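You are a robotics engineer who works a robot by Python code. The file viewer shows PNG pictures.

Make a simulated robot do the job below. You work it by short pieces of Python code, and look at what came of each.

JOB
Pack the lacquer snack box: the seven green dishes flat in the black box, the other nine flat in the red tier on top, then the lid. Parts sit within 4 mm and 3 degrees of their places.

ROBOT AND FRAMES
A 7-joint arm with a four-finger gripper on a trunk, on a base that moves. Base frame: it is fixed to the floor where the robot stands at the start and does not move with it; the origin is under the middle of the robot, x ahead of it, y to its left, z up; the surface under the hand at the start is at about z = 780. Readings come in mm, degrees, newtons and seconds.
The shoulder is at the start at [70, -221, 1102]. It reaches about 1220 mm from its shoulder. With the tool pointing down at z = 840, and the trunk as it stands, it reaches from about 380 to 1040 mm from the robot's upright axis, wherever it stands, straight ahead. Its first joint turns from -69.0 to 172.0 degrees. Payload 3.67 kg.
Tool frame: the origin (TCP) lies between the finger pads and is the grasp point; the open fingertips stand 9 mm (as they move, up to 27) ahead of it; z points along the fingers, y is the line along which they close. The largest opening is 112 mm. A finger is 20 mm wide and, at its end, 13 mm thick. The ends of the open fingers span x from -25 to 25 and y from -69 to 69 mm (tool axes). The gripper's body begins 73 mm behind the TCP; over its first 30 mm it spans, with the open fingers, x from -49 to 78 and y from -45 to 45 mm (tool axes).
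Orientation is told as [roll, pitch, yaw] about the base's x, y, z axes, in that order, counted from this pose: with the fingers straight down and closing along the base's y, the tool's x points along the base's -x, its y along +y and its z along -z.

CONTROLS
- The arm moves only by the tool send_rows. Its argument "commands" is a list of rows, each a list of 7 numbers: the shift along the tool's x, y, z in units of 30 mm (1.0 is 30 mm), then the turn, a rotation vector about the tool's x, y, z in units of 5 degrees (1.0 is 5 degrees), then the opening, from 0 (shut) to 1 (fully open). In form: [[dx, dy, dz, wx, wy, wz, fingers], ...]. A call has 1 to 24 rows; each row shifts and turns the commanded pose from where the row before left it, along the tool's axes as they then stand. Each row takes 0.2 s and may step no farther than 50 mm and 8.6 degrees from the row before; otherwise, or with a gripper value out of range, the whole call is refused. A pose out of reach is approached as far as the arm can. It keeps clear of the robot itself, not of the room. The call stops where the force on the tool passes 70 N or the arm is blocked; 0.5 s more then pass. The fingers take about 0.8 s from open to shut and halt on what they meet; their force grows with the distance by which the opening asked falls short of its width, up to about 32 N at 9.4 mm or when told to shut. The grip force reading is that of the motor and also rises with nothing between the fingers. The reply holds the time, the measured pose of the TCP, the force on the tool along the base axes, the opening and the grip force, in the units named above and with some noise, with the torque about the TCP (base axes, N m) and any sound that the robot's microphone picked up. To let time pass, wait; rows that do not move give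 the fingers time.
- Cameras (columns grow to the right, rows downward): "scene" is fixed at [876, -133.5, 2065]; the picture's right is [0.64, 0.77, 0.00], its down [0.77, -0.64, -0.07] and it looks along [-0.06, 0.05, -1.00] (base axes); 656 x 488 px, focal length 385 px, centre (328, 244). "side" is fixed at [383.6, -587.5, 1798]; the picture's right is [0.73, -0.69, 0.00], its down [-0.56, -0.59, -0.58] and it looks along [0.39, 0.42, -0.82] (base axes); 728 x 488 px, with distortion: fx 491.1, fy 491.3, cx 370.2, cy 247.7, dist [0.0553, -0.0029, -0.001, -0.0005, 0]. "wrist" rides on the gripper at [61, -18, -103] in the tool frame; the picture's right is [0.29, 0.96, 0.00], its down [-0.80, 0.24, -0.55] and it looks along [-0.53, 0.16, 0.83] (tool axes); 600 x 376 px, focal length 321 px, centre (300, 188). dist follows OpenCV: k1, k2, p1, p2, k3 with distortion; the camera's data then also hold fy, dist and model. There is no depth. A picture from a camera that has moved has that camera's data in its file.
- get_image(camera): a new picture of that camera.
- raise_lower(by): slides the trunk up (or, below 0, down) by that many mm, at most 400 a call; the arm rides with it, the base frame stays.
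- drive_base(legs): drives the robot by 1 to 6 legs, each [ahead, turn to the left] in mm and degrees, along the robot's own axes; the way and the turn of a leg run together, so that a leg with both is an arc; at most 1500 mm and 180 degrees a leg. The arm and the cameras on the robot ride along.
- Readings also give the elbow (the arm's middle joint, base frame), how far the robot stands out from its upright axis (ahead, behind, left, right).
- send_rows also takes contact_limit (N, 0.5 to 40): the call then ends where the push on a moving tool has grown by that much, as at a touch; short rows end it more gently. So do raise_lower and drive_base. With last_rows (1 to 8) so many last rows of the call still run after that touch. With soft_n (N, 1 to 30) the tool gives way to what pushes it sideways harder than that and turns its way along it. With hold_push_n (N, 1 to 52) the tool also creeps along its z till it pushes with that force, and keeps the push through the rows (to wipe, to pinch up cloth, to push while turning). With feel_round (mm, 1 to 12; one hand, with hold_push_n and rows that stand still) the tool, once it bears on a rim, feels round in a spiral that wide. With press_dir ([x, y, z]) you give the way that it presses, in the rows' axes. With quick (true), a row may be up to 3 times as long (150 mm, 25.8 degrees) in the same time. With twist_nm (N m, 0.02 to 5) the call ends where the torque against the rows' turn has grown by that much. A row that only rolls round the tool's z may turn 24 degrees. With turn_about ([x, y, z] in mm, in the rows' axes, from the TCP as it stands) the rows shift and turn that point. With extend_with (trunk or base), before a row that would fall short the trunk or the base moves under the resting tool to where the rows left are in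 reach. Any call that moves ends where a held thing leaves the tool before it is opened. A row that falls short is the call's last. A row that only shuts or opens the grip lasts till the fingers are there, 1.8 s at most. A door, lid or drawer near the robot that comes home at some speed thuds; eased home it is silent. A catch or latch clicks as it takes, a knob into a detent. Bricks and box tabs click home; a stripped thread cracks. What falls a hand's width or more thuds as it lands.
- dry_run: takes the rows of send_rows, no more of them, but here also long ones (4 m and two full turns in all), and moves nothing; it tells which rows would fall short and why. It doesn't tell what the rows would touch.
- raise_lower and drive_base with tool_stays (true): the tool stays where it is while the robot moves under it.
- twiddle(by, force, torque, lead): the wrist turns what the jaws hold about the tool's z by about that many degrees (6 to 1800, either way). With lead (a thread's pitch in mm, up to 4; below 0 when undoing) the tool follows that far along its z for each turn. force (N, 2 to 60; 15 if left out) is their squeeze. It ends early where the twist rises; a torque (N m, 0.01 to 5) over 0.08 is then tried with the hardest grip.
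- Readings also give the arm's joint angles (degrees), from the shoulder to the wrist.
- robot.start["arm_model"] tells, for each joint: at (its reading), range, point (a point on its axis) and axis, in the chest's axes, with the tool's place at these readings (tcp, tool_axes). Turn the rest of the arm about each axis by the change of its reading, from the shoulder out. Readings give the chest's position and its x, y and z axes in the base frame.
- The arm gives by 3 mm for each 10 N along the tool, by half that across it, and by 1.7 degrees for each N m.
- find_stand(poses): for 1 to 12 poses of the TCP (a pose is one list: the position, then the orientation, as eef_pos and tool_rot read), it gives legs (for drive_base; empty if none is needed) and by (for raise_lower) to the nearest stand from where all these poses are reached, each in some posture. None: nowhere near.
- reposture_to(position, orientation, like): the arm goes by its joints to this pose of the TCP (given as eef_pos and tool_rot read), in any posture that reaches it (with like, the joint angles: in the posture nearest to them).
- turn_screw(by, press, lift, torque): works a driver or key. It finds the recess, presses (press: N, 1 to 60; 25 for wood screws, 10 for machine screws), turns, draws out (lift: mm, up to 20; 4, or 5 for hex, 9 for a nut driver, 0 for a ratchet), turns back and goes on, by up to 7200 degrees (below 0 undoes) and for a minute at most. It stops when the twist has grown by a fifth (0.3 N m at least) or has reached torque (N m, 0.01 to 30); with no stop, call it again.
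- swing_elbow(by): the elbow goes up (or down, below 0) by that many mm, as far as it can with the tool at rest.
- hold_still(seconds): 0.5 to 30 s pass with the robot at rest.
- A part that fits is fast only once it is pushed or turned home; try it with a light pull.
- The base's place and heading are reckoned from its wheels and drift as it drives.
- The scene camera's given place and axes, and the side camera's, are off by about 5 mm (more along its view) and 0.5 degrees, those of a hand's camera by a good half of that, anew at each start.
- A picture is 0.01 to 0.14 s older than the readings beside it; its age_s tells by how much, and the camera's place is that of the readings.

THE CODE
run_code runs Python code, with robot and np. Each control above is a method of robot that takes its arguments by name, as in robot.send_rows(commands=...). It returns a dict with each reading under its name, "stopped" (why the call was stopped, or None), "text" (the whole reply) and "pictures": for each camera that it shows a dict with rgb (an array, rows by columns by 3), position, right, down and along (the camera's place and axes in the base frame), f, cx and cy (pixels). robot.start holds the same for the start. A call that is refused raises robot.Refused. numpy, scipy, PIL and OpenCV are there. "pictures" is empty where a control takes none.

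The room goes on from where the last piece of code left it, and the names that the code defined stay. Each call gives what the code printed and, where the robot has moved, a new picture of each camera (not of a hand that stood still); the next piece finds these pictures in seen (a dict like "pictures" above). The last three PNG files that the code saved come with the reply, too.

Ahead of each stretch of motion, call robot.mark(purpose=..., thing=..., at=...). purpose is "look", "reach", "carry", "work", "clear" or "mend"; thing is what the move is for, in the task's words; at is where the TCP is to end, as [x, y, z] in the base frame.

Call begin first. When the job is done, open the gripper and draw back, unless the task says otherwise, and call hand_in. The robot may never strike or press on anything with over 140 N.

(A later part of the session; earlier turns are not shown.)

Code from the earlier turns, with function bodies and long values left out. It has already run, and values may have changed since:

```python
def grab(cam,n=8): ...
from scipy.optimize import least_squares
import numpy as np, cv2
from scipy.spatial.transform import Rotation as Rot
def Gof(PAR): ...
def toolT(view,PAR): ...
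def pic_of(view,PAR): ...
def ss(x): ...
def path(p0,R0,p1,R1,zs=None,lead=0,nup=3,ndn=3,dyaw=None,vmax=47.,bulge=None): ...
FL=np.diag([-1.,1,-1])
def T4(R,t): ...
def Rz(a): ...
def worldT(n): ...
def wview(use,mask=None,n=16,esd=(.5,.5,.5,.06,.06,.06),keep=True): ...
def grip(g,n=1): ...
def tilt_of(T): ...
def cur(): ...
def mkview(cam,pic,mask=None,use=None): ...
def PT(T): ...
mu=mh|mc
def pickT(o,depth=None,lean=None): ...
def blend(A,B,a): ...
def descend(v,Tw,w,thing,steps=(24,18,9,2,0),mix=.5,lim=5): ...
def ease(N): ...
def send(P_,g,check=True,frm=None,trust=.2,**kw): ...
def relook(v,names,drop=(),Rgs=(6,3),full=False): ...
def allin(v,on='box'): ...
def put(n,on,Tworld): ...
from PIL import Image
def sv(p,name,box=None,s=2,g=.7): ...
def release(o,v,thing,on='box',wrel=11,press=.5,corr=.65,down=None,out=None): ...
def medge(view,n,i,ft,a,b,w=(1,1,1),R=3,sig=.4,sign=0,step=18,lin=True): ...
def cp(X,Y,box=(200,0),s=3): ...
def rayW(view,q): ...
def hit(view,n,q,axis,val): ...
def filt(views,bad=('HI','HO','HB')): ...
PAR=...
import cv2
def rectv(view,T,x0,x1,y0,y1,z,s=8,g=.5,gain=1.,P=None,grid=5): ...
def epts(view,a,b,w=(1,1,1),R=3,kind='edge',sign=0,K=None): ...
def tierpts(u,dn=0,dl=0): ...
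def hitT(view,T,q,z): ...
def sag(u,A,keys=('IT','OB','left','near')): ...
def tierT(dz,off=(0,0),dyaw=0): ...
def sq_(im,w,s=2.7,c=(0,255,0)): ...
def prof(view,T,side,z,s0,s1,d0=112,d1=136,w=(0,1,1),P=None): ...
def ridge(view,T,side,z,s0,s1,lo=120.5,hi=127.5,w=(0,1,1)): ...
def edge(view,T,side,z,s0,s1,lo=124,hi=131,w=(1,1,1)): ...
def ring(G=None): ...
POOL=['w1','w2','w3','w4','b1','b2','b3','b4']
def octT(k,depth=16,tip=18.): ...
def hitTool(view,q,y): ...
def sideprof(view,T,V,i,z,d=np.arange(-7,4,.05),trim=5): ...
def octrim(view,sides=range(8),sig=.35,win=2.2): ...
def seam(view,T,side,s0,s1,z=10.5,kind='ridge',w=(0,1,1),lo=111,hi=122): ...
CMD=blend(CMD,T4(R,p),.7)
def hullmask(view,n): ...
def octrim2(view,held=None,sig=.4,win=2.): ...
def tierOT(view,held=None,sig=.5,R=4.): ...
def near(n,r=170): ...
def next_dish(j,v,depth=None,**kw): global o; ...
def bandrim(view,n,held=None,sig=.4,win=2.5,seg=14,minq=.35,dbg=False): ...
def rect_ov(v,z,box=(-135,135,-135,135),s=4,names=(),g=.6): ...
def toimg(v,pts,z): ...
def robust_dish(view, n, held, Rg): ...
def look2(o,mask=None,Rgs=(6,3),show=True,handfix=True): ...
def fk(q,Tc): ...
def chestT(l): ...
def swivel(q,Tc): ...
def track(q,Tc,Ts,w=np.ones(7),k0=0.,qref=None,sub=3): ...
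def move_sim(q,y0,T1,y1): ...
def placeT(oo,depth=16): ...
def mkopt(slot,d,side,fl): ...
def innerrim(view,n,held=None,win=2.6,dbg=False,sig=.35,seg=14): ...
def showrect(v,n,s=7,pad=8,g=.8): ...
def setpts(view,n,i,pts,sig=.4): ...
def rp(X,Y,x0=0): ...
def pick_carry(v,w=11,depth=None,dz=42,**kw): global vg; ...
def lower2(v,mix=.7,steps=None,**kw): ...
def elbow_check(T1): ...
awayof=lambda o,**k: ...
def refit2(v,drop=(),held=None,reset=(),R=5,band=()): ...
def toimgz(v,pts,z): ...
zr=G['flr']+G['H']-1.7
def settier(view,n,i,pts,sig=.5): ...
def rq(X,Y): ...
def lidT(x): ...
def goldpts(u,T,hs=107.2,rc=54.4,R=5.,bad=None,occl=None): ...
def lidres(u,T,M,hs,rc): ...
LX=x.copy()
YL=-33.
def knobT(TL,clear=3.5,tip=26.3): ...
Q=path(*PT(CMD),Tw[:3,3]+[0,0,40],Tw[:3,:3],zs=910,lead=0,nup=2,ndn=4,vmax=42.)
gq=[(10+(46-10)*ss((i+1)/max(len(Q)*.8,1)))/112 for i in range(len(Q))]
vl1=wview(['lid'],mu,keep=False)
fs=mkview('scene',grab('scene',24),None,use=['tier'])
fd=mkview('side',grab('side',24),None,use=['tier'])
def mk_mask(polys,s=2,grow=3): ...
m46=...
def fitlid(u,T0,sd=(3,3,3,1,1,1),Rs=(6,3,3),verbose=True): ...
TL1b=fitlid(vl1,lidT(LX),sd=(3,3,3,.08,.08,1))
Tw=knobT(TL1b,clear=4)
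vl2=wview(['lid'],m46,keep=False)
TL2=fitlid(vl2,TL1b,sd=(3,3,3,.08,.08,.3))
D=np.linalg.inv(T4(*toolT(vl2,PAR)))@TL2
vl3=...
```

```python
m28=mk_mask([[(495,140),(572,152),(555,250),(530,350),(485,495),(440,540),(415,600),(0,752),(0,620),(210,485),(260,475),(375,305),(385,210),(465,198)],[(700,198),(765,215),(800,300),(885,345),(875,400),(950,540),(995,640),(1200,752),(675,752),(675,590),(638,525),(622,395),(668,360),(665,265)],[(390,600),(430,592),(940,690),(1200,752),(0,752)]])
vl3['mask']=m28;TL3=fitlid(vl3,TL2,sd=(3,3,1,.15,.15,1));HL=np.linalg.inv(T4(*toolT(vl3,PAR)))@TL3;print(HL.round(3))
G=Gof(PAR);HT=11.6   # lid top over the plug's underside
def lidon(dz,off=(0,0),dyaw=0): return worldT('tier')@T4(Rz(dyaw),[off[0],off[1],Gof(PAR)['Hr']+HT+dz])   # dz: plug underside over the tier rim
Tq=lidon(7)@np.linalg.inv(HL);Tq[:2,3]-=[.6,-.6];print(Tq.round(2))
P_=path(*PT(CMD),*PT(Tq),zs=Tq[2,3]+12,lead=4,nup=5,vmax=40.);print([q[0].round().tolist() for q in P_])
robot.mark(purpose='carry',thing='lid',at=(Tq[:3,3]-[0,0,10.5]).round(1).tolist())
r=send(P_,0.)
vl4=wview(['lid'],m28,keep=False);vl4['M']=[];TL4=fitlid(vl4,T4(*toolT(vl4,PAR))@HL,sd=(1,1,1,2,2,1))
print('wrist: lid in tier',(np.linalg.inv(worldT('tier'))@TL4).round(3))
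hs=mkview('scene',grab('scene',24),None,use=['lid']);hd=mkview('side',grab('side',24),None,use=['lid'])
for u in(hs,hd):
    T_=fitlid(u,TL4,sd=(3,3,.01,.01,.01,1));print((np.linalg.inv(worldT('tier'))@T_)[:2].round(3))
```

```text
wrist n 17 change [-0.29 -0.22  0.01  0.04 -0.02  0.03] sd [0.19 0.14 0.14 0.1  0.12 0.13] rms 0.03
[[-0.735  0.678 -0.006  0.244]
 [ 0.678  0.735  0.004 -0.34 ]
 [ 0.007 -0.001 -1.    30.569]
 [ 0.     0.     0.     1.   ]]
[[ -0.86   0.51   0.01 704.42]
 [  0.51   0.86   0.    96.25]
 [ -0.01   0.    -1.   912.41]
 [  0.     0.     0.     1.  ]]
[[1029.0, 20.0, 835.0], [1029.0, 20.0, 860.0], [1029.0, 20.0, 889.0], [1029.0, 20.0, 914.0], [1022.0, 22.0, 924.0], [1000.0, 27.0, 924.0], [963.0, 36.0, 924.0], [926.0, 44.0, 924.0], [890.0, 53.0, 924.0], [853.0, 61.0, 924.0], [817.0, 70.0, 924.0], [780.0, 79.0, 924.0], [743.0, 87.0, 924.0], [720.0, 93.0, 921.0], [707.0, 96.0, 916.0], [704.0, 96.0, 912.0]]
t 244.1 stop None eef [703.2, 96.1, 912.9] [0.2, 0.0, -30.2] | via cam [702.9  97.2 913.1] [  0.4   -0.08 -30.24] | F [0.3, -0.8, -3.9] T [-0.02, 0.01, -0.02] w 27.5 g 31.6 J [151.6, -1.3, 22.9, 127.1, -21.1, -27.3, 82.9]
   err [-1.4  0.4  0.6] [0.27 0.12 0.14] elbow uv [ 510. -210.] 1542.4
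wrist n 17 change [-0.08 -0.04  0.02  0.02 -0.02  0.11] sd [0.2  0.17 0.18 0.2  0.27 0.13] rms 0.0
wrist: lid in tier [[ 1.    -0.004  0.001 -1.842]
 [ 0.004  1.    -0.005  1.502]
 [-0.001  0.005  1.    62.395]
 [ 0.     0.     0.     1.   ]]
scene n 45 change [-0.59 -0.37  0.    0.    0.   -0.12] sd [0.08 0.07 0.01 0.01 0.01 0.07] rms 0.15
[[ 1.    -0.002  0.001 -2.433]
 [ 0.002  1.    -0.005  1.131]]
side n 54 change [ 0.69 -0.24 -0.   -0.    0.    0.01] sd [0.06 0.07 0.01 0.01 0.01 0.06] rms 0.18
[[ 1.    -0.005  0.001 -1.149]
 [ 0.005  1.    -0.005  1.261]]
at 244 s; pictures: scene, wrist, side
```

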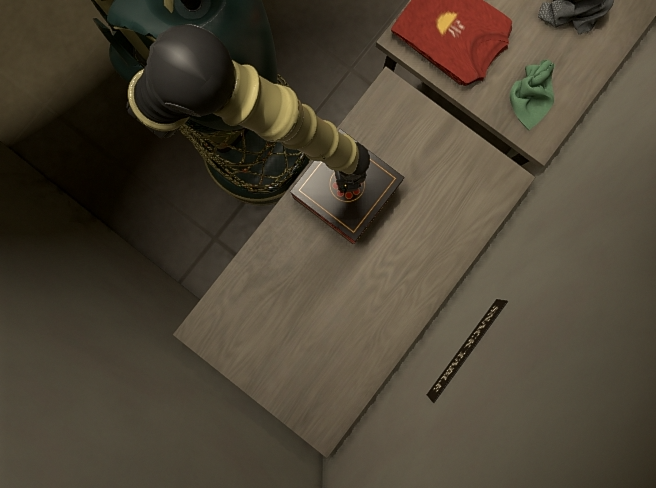

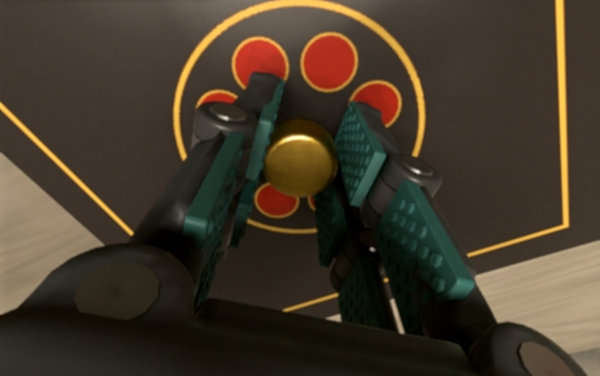

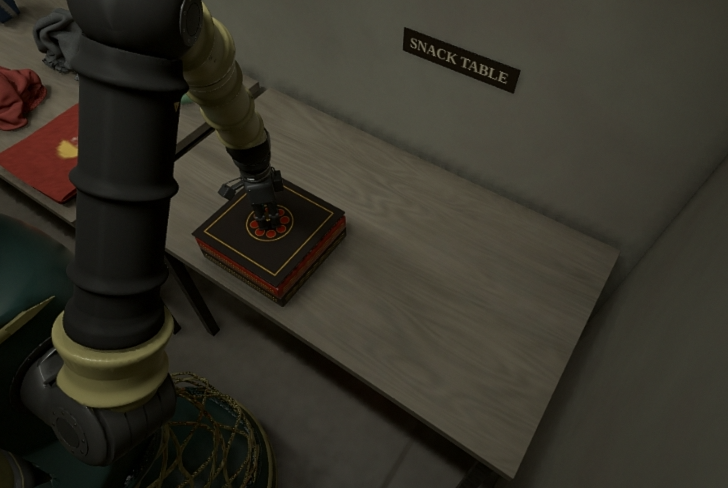

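```python
Dm=np.linalg.inv(worldT('tier'))@TL4;Dm[:2,3]=(-1.5,1.2);Tcur=worldT('tier')@Dm
F=blend(CMD,T4(*toolT(vl4,PAR)),.75);Hc=np.linalg.inv(T4(*toolT(vl4,PAR)))@Tcur
P_=[PT(lidon(dz)@np.linalg.inv(Hc)) for dz in (5.5,4,2.5,1,0,-1,-2,-3,-4,-5,-6,-7)]
robot.mark(purpose='carry',thing='lid',at=P_[-4][0].round(1).tolist())
r=send(P_,0.,frm=F,contact_limit=3.)
print(r['stopped'])
def lidstate():
    global vl5,hs,hd,TL5
    vl5=wview(['lid'],m28,keep=False);vl5['M']=[];TL5=fitlid(vl5,T4(*toolT(vl5,PAR))@HL,sd=(1,1,1,2,2,1));D=np.linalg.inv(worldT('tier'))@TL5
    print('wrist: off',D[:2,3].round(2),'plug z over rim',(D[2,3]-HT-G['Hr']).round(2),'yaw',np.degrees(D[1,0]).round(2),'tilt',tilt_of(D).round(2))
    hs=mkview('scene',grab('scene',24),None,use=['lid']);hd=mkview('side',grab('side',24),None,use=['lid'])
    for u in(hs,hd): T_=fitlid(u,TL5,sd=(3,3,.01,.01,.01,1),verbose=False);print(u['cam'],(np.linalg.inv(worldT('tier'))@T_)[:2,3].round(2))
    sv(hd['pic'],'a.png',box=(185,165,360,315),s=7,g=.5)
lidstate()
```

```text
t 246.8 stop stopped in row 11: the force on the tool changed by as much as was asked; the commanded pose now lies on the row's line, as far along as the tool got eef [706.8, 95.9, 901.2] [-0.1, -0.3, -30.6] | via cam [706.3  94.7 901.1] [  0.01  -0.36 -30.61] | F [-1.5, -1.9, -3.1] T [0.08, -0.09, -0.06] w 27.5 g 31.6 J [150.5, -2.4, 22.2, 126.8, -21.0, -26.2, 83.1]
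   STOPPED
   err [ 1.  -0.4  1.5] [-0.03  0.14 -0.05] elbow uv [ 512. -198.] 1536.5
stopped in row 11: the force on the tool changed by as much as was asked; the commanded pose now lies on the row's line, as far along as the tool got
wrist n 18 change [-0.13  0.15  0.06  0.48  0.04  0.37] sd [0.19 0.16 0.18 0.2  0.27 0.13] rms 0.0
wrist: off [ 1.24 -0.63] plug z over rim -4.2 yaw 0.13 tilt [0.29 0.16]
scene [0.14 0.06]
side [1.69 0.42]
at 247 s; pictures: scene, wrist, side, a.png
```

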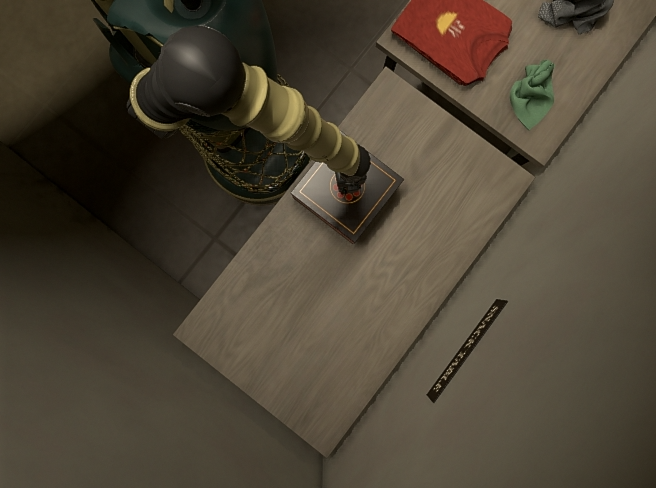

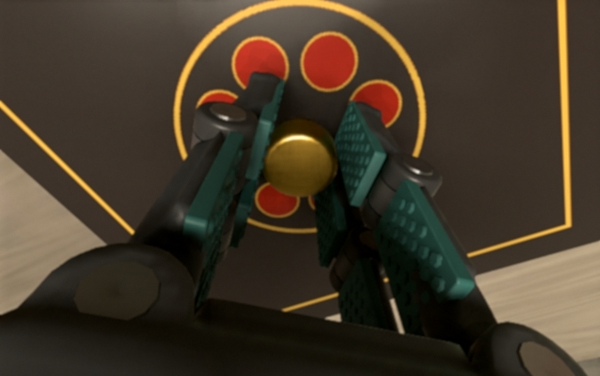

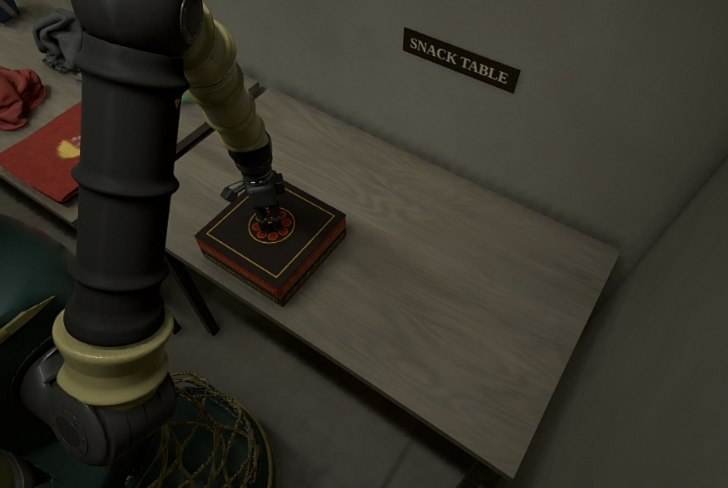

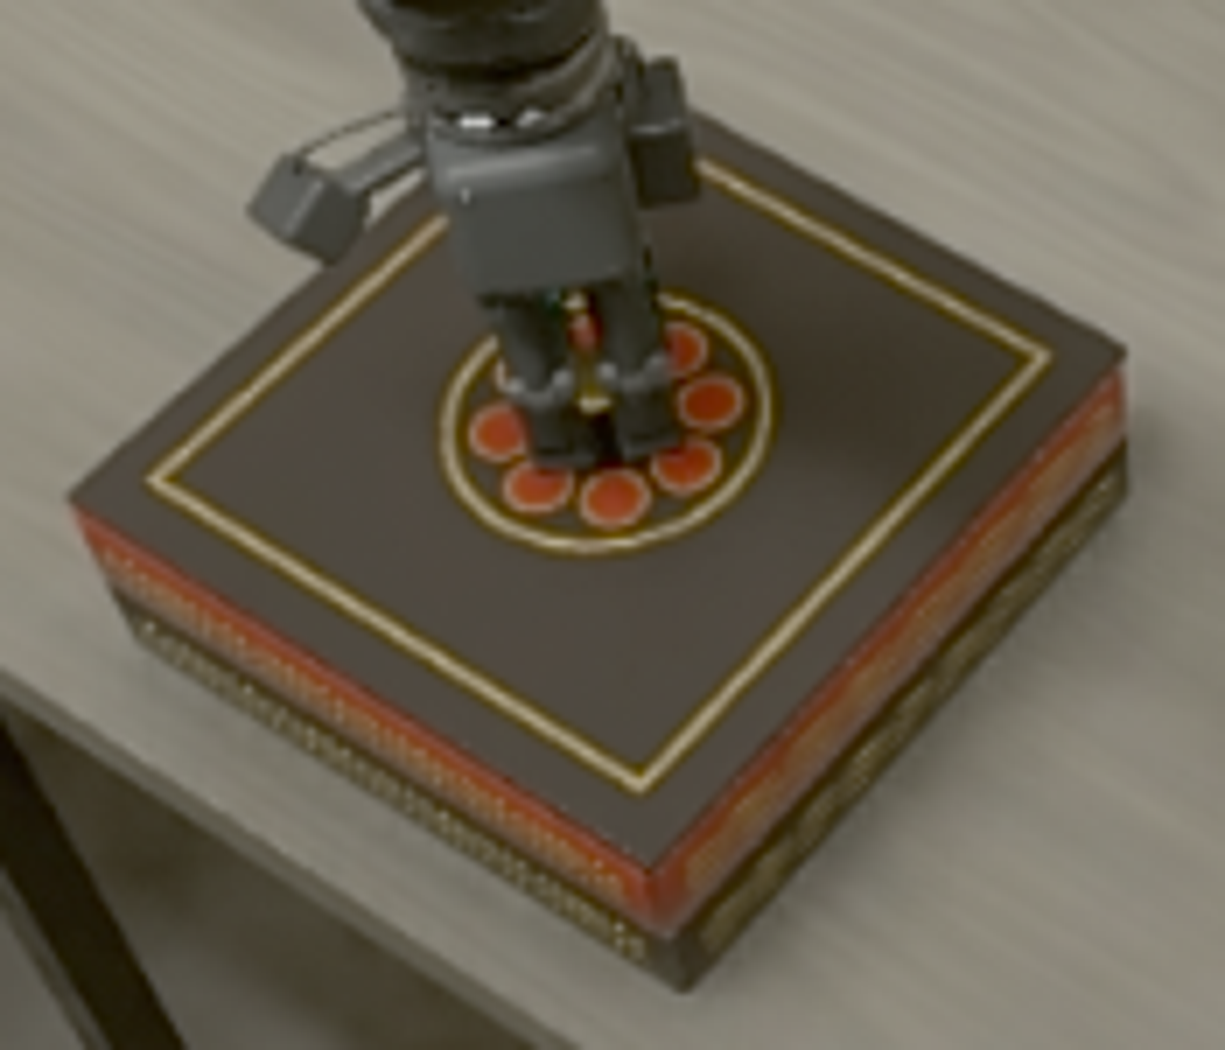

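```python
p,R=PT(CMD);sh=worldT('tier')[:3,:3]@[-.8,0,0]
P_=[(p+sh*min(1,(i+1)/2)-[0,0,d],R) for i,d in enumerate((.3,1.2,2.1,3,3.9,4.8,5.7,6.6))]
robot.mark(purpose='work',thing='lid',at=(p+sh-[0,0,1]).round(1).tolist())
r=send(P_,0.,check=False,contact_limit=12.)
print(r['text'])
lidstate()
```

```text
t 248.6 stop stopped in row 7: the force on the tool changed by as much as was asked; the commanded pose now lies on the row's line, as far along as the tool got eef [706.1, 96.3, 900.4] [-0.2, -0.3, -30.6] | via cam [703.1  95.1 901.8] [ -0.15  -0.5  -30.71] | F [-0.4, -0.3, -2.1] T [0.0, 0.11, -0.07] w 27.5 g 31.6 J [150.6, -2.5, 22.2, 126.9, -20.9, -26.2, 83.0]
   STOPPED
   err [-0.2  0.2  1.5] [-0.24  0.1  -0.15] elbow uv [ 512. -198.] 1538.6
time: 248.6
eef_pos: [706.1, 96.3, 900.4]
tool_rot: [-0.2, -0.3, -30.6]
force: [-0.4, -0.3, -2.1]
torque: [0.0, 0.11, -0.07]
width: 27.5
grip_force: 31.6
joint angles: [150.6, -2.5, 22.2, 126.9, -20.9, -26.2, 83.0]
elbow: [543.0, -82.5, 1538.6]
joints allow a turn about the tool's z of: [70.0, -300.0]
trunk travel left (down, up): [-552.0, 288.0]
robot x, y, heading: [158.9, 21.4, 12.7]
stands out: [621.0, 280.0, 300.0, 300.0]
chest position: [157.3, 16.5, 1103.9]
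chest axes: [[0.975, 0.2224, -0.0002], [-0.2224, 0.975, 0.0002], [0.0003, -0.0001, 1.0]]
stopped in row 7: the force on the tool changed by as much as was asked; the commanded pose now lies on the row's line, as far along as the tool got
wrist n 18 change [-0.15  0.18  0.06  0.6   0.05  0.4 ] sd [0.19 0.16 0.18 0.2  0.27 0.13] rms 0.0
wrist: off [-0.61  0.12] plug z over rim -4.25 yaw 0.06 tilt [0.2  0.17]
scene [-0.63  0.09]
side [0.89 0.5 ]
at 249 s; pictures: scene, wrist, side, a.png
```

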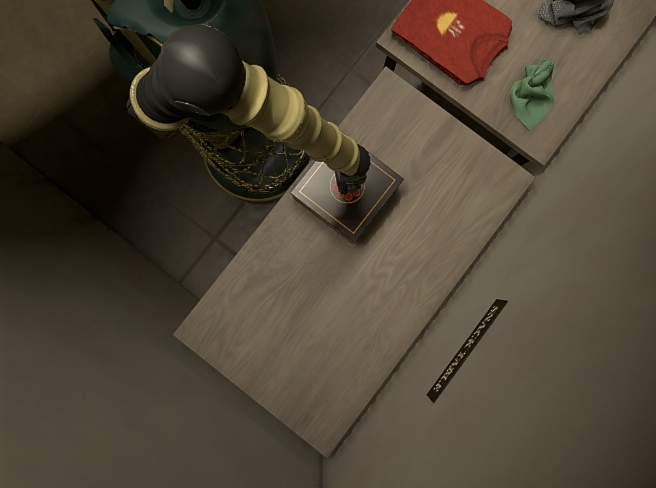

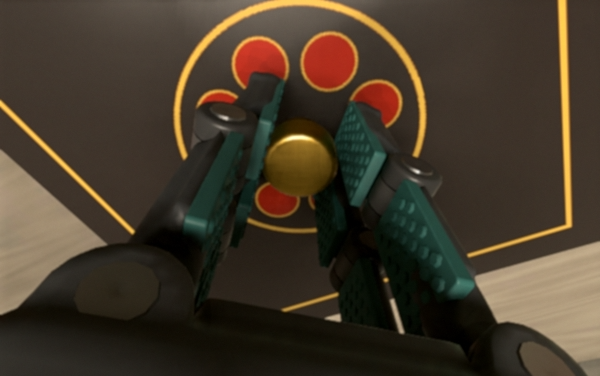

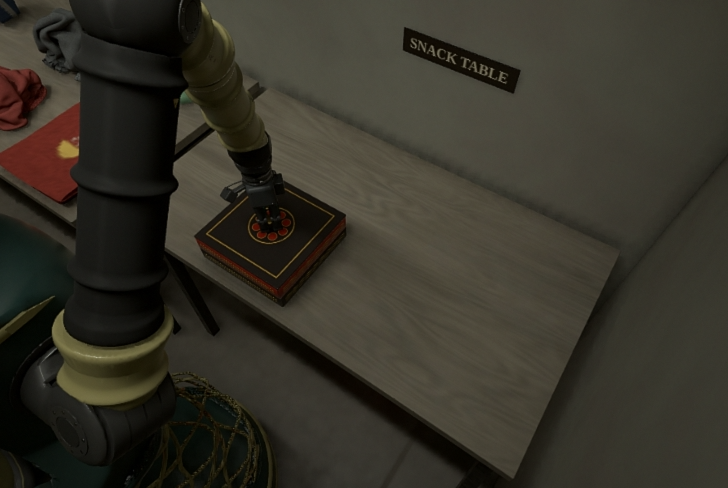

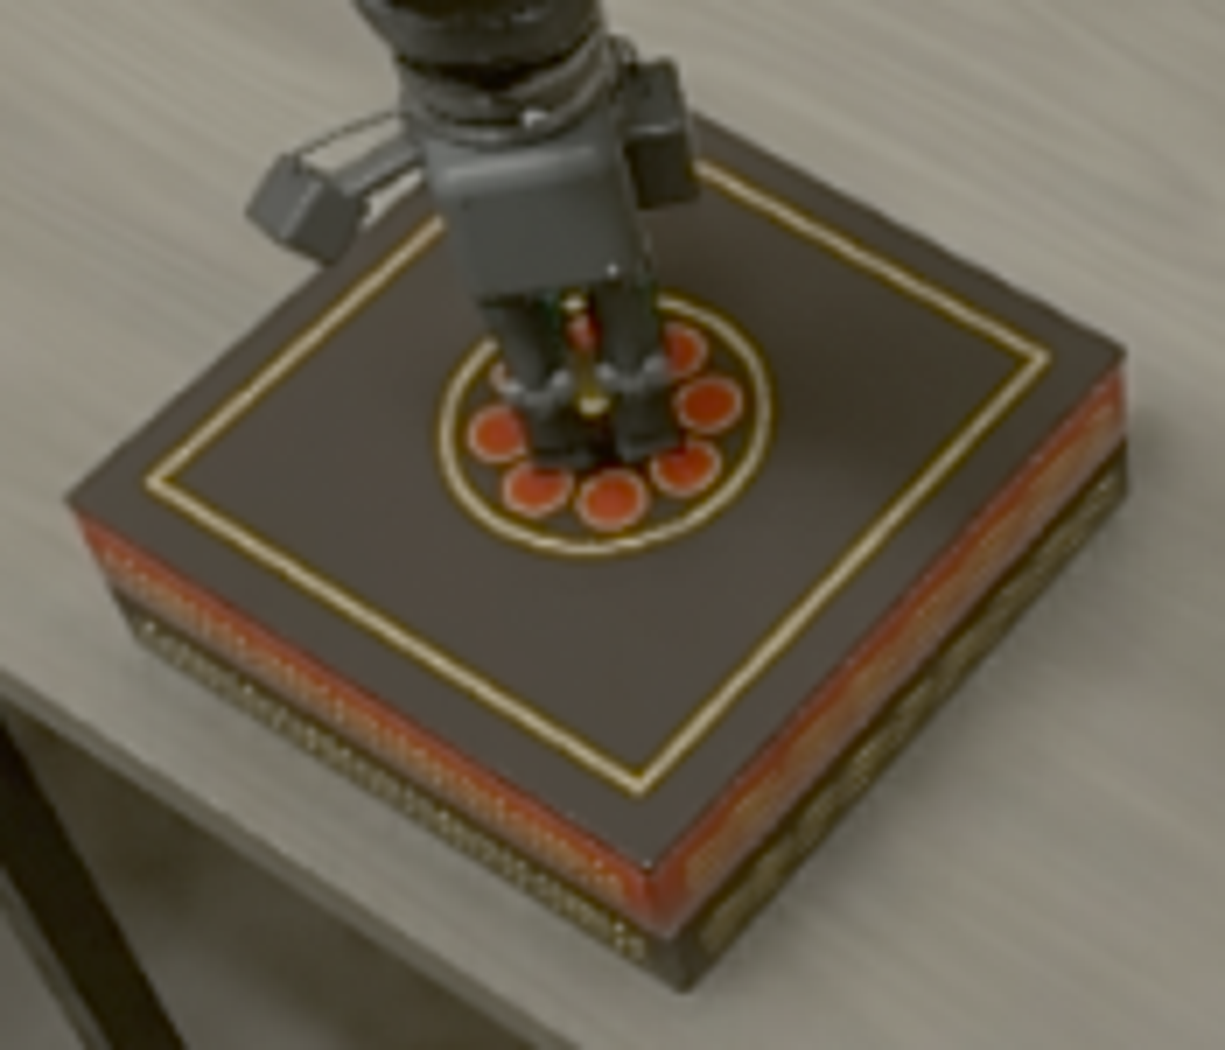

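```python
p,R=cur();CMD=blend(CMD,T4(R,p),.6);p,R=PT(CMD)
Tend=T4(Rz(-15)@FL,[745.,-110.,1020.])
if elbow_check(Tend):
    P_=[(p,R),(p,R),(p+[0,0,14],R),(p+[0,0,42],R)];g=[48/112]*4
    Q=path(*P_[-1],*PT(Tend),zs=1020,lead=0,nup=4,ndn=1,vmax=42.)
    gq=[(48+(112-48)*ss((i+1)/(len(Q)*.7)))/112 for i in range(len(Q))]
    robot.mark(purpose='clear',thing='lid',at=Tend[:3,3].tolist())
    r=send(P_+Q,g+gq)
    print(r['text'])
    es=mkview('scene',grab('scene',24),None,use=['lid']);ed=mkview('side',grab('side',24),None,use=['lid'])
    T0=lidon(-4.2)
    for u in(es,ed):
        T_=fitlid(u,T0,sd=(3,3,.01,.01,.01,1));D=np.linalg.inv(worldT('tier'))@T_;print(u['cam'],D[:2,3].round(2),np.degrees(D[1,0]).round(2))
    fitlid(ed,T0,sd=(1,1,3,1,1,1))
    sv(ed['pic'],'a.png',box=(185,165,360,315),s=7,g=.5);sv(es['pic'],'b.png',s=2)
```

```text
predicted elbow v -424 joint margin 4 [166.  21.   8. 129. -34. -44.  57.]
t 252.0 stop None eef [746.1, -109.4, 1019.8] [0.2, -0.1, -15.2] | via cam [ 746.  -110.3 1020. ] [  0.28   0.01 -15.2 ] | F [-0.3, 0.0, 0.0] T [0.01, 0.03, -0.04] w 111.9 g 0.1 J [165.8, 22.1, 8.4, 129.3, -34.6, -44.2, 57.4]
   err [ 1.1  0.1 -0.1] [ 0.27 -0.07 -0.2 ] elbow uv [ 383. -429.] 1564.6
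time: 252.0
eef_pos: [746.1, -109.4, 1019.8]
tool_rot: [0.2, -0.1, -15.2]
force: [-0.3, 0.0, 0.0]
torque: [0.01, 0.03, -0.04]
width: 111.9
grip_force: 0.1
joint angles: [165.8, 22.1, 8.4, 129.3, -34.6, -44.2, 57.4]
elbow: [467.2, -335.7, 1564.6]
joints allow a turn about the tool's z of: [160.0, -260.0]
trunk travel left (down, up): [-552.0, 288.0]
robot x, y, heading: [158.9, 21.4, 12.8]
stands out: [615.0, 280.0, 300.0, 495.0]
chest position: [156.5, 16.6, 1105.4]
chest axes: [[0.9749, 0.2224, -0.0003], [-0.2224, 0.9749, 0.0002], [0.0004, -0.0001, 1.0]]
scene n 63 change [-0.71  0.16  0.    0.    0.   -0.01] sd [0.07 0.07 0.01 0.01 0.01 0.07] rms 0.19
scene [-0.71  0.16] -0.01
side n 36 change [ 0.79  0.36 -0.   -0.    0.   -0.01] sd [0.08 0.08 0.01 0.01 0.01 0.09] rms 0.19
side [0.79 0.36] -0.01
side n 36 change [0.65 0.2  0.29 0.02 0.11 0.01] sd [0.54 0.66 1.09 0.23 0.14 0.1 ] rms 0.19
at 252 s; pictures: scene, wrist, side, a.png, b.png
```

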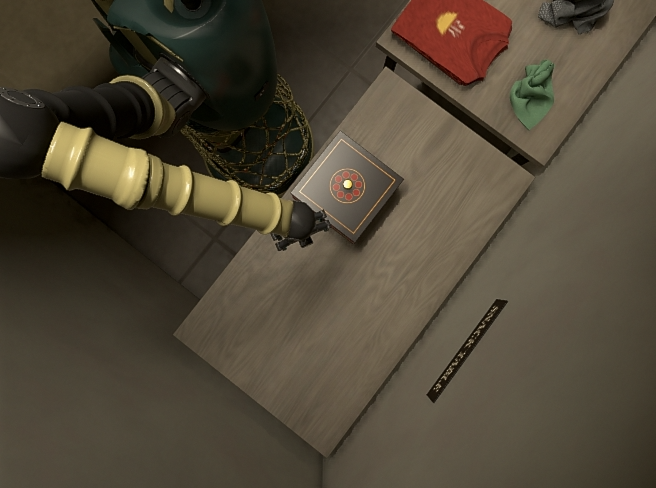

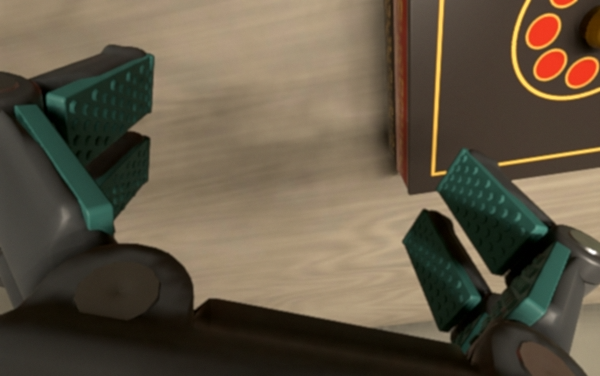

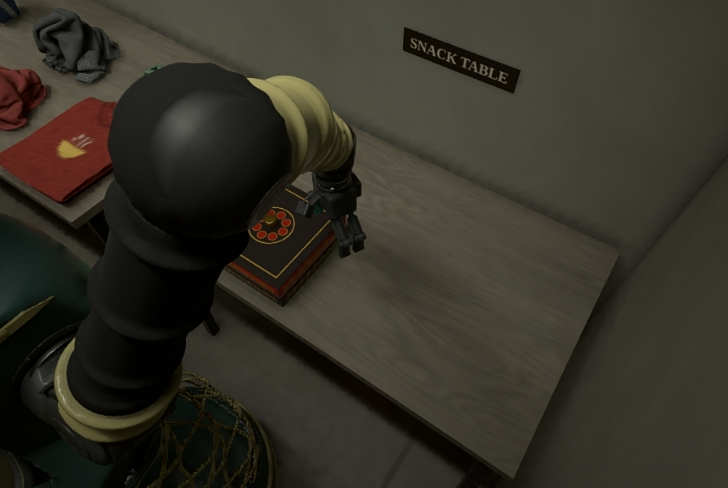

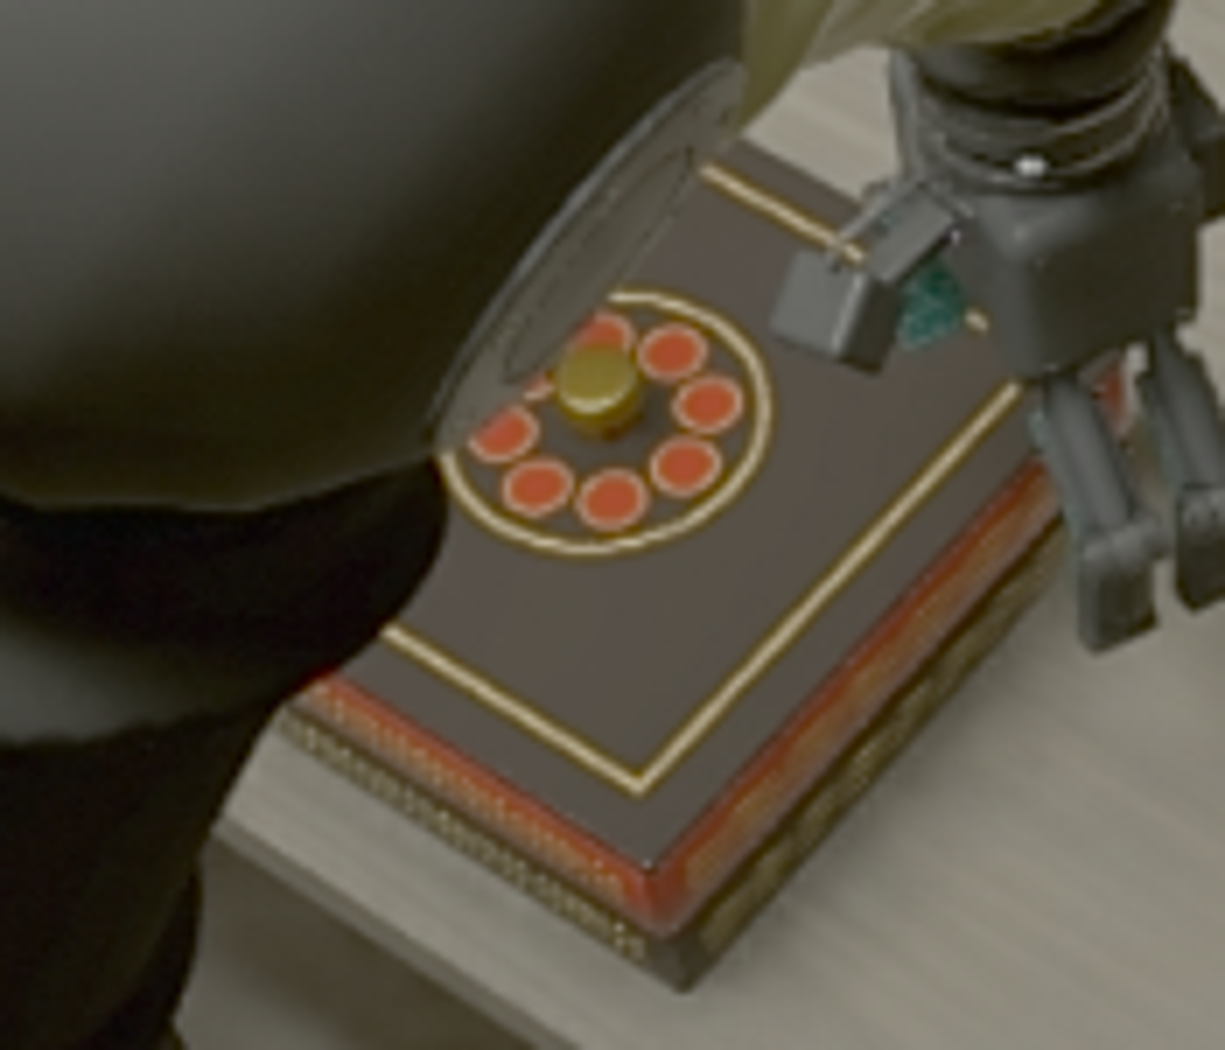

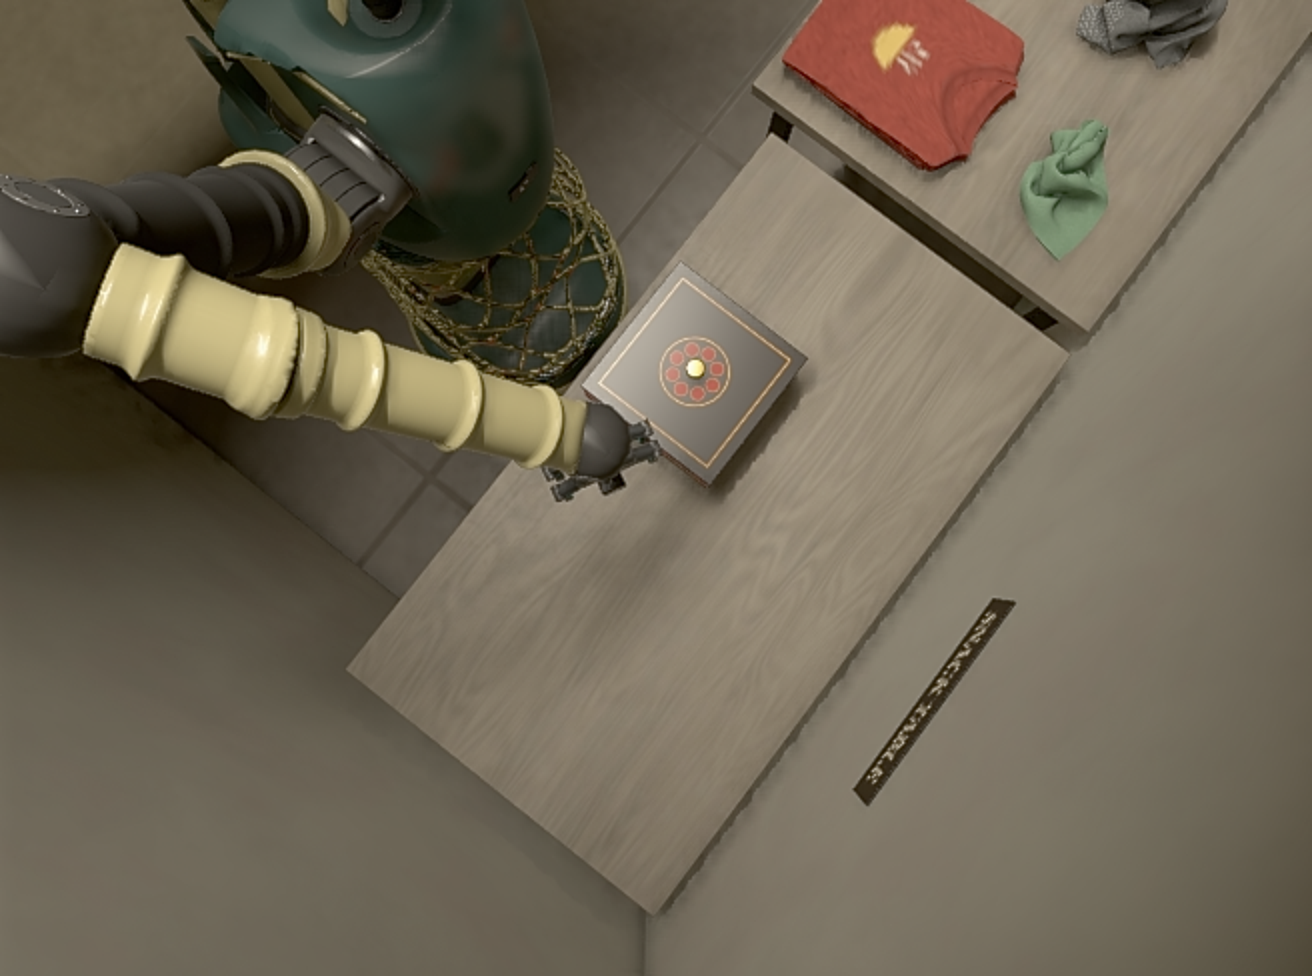

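Request:
hand_in()

```text
Handed in.
```

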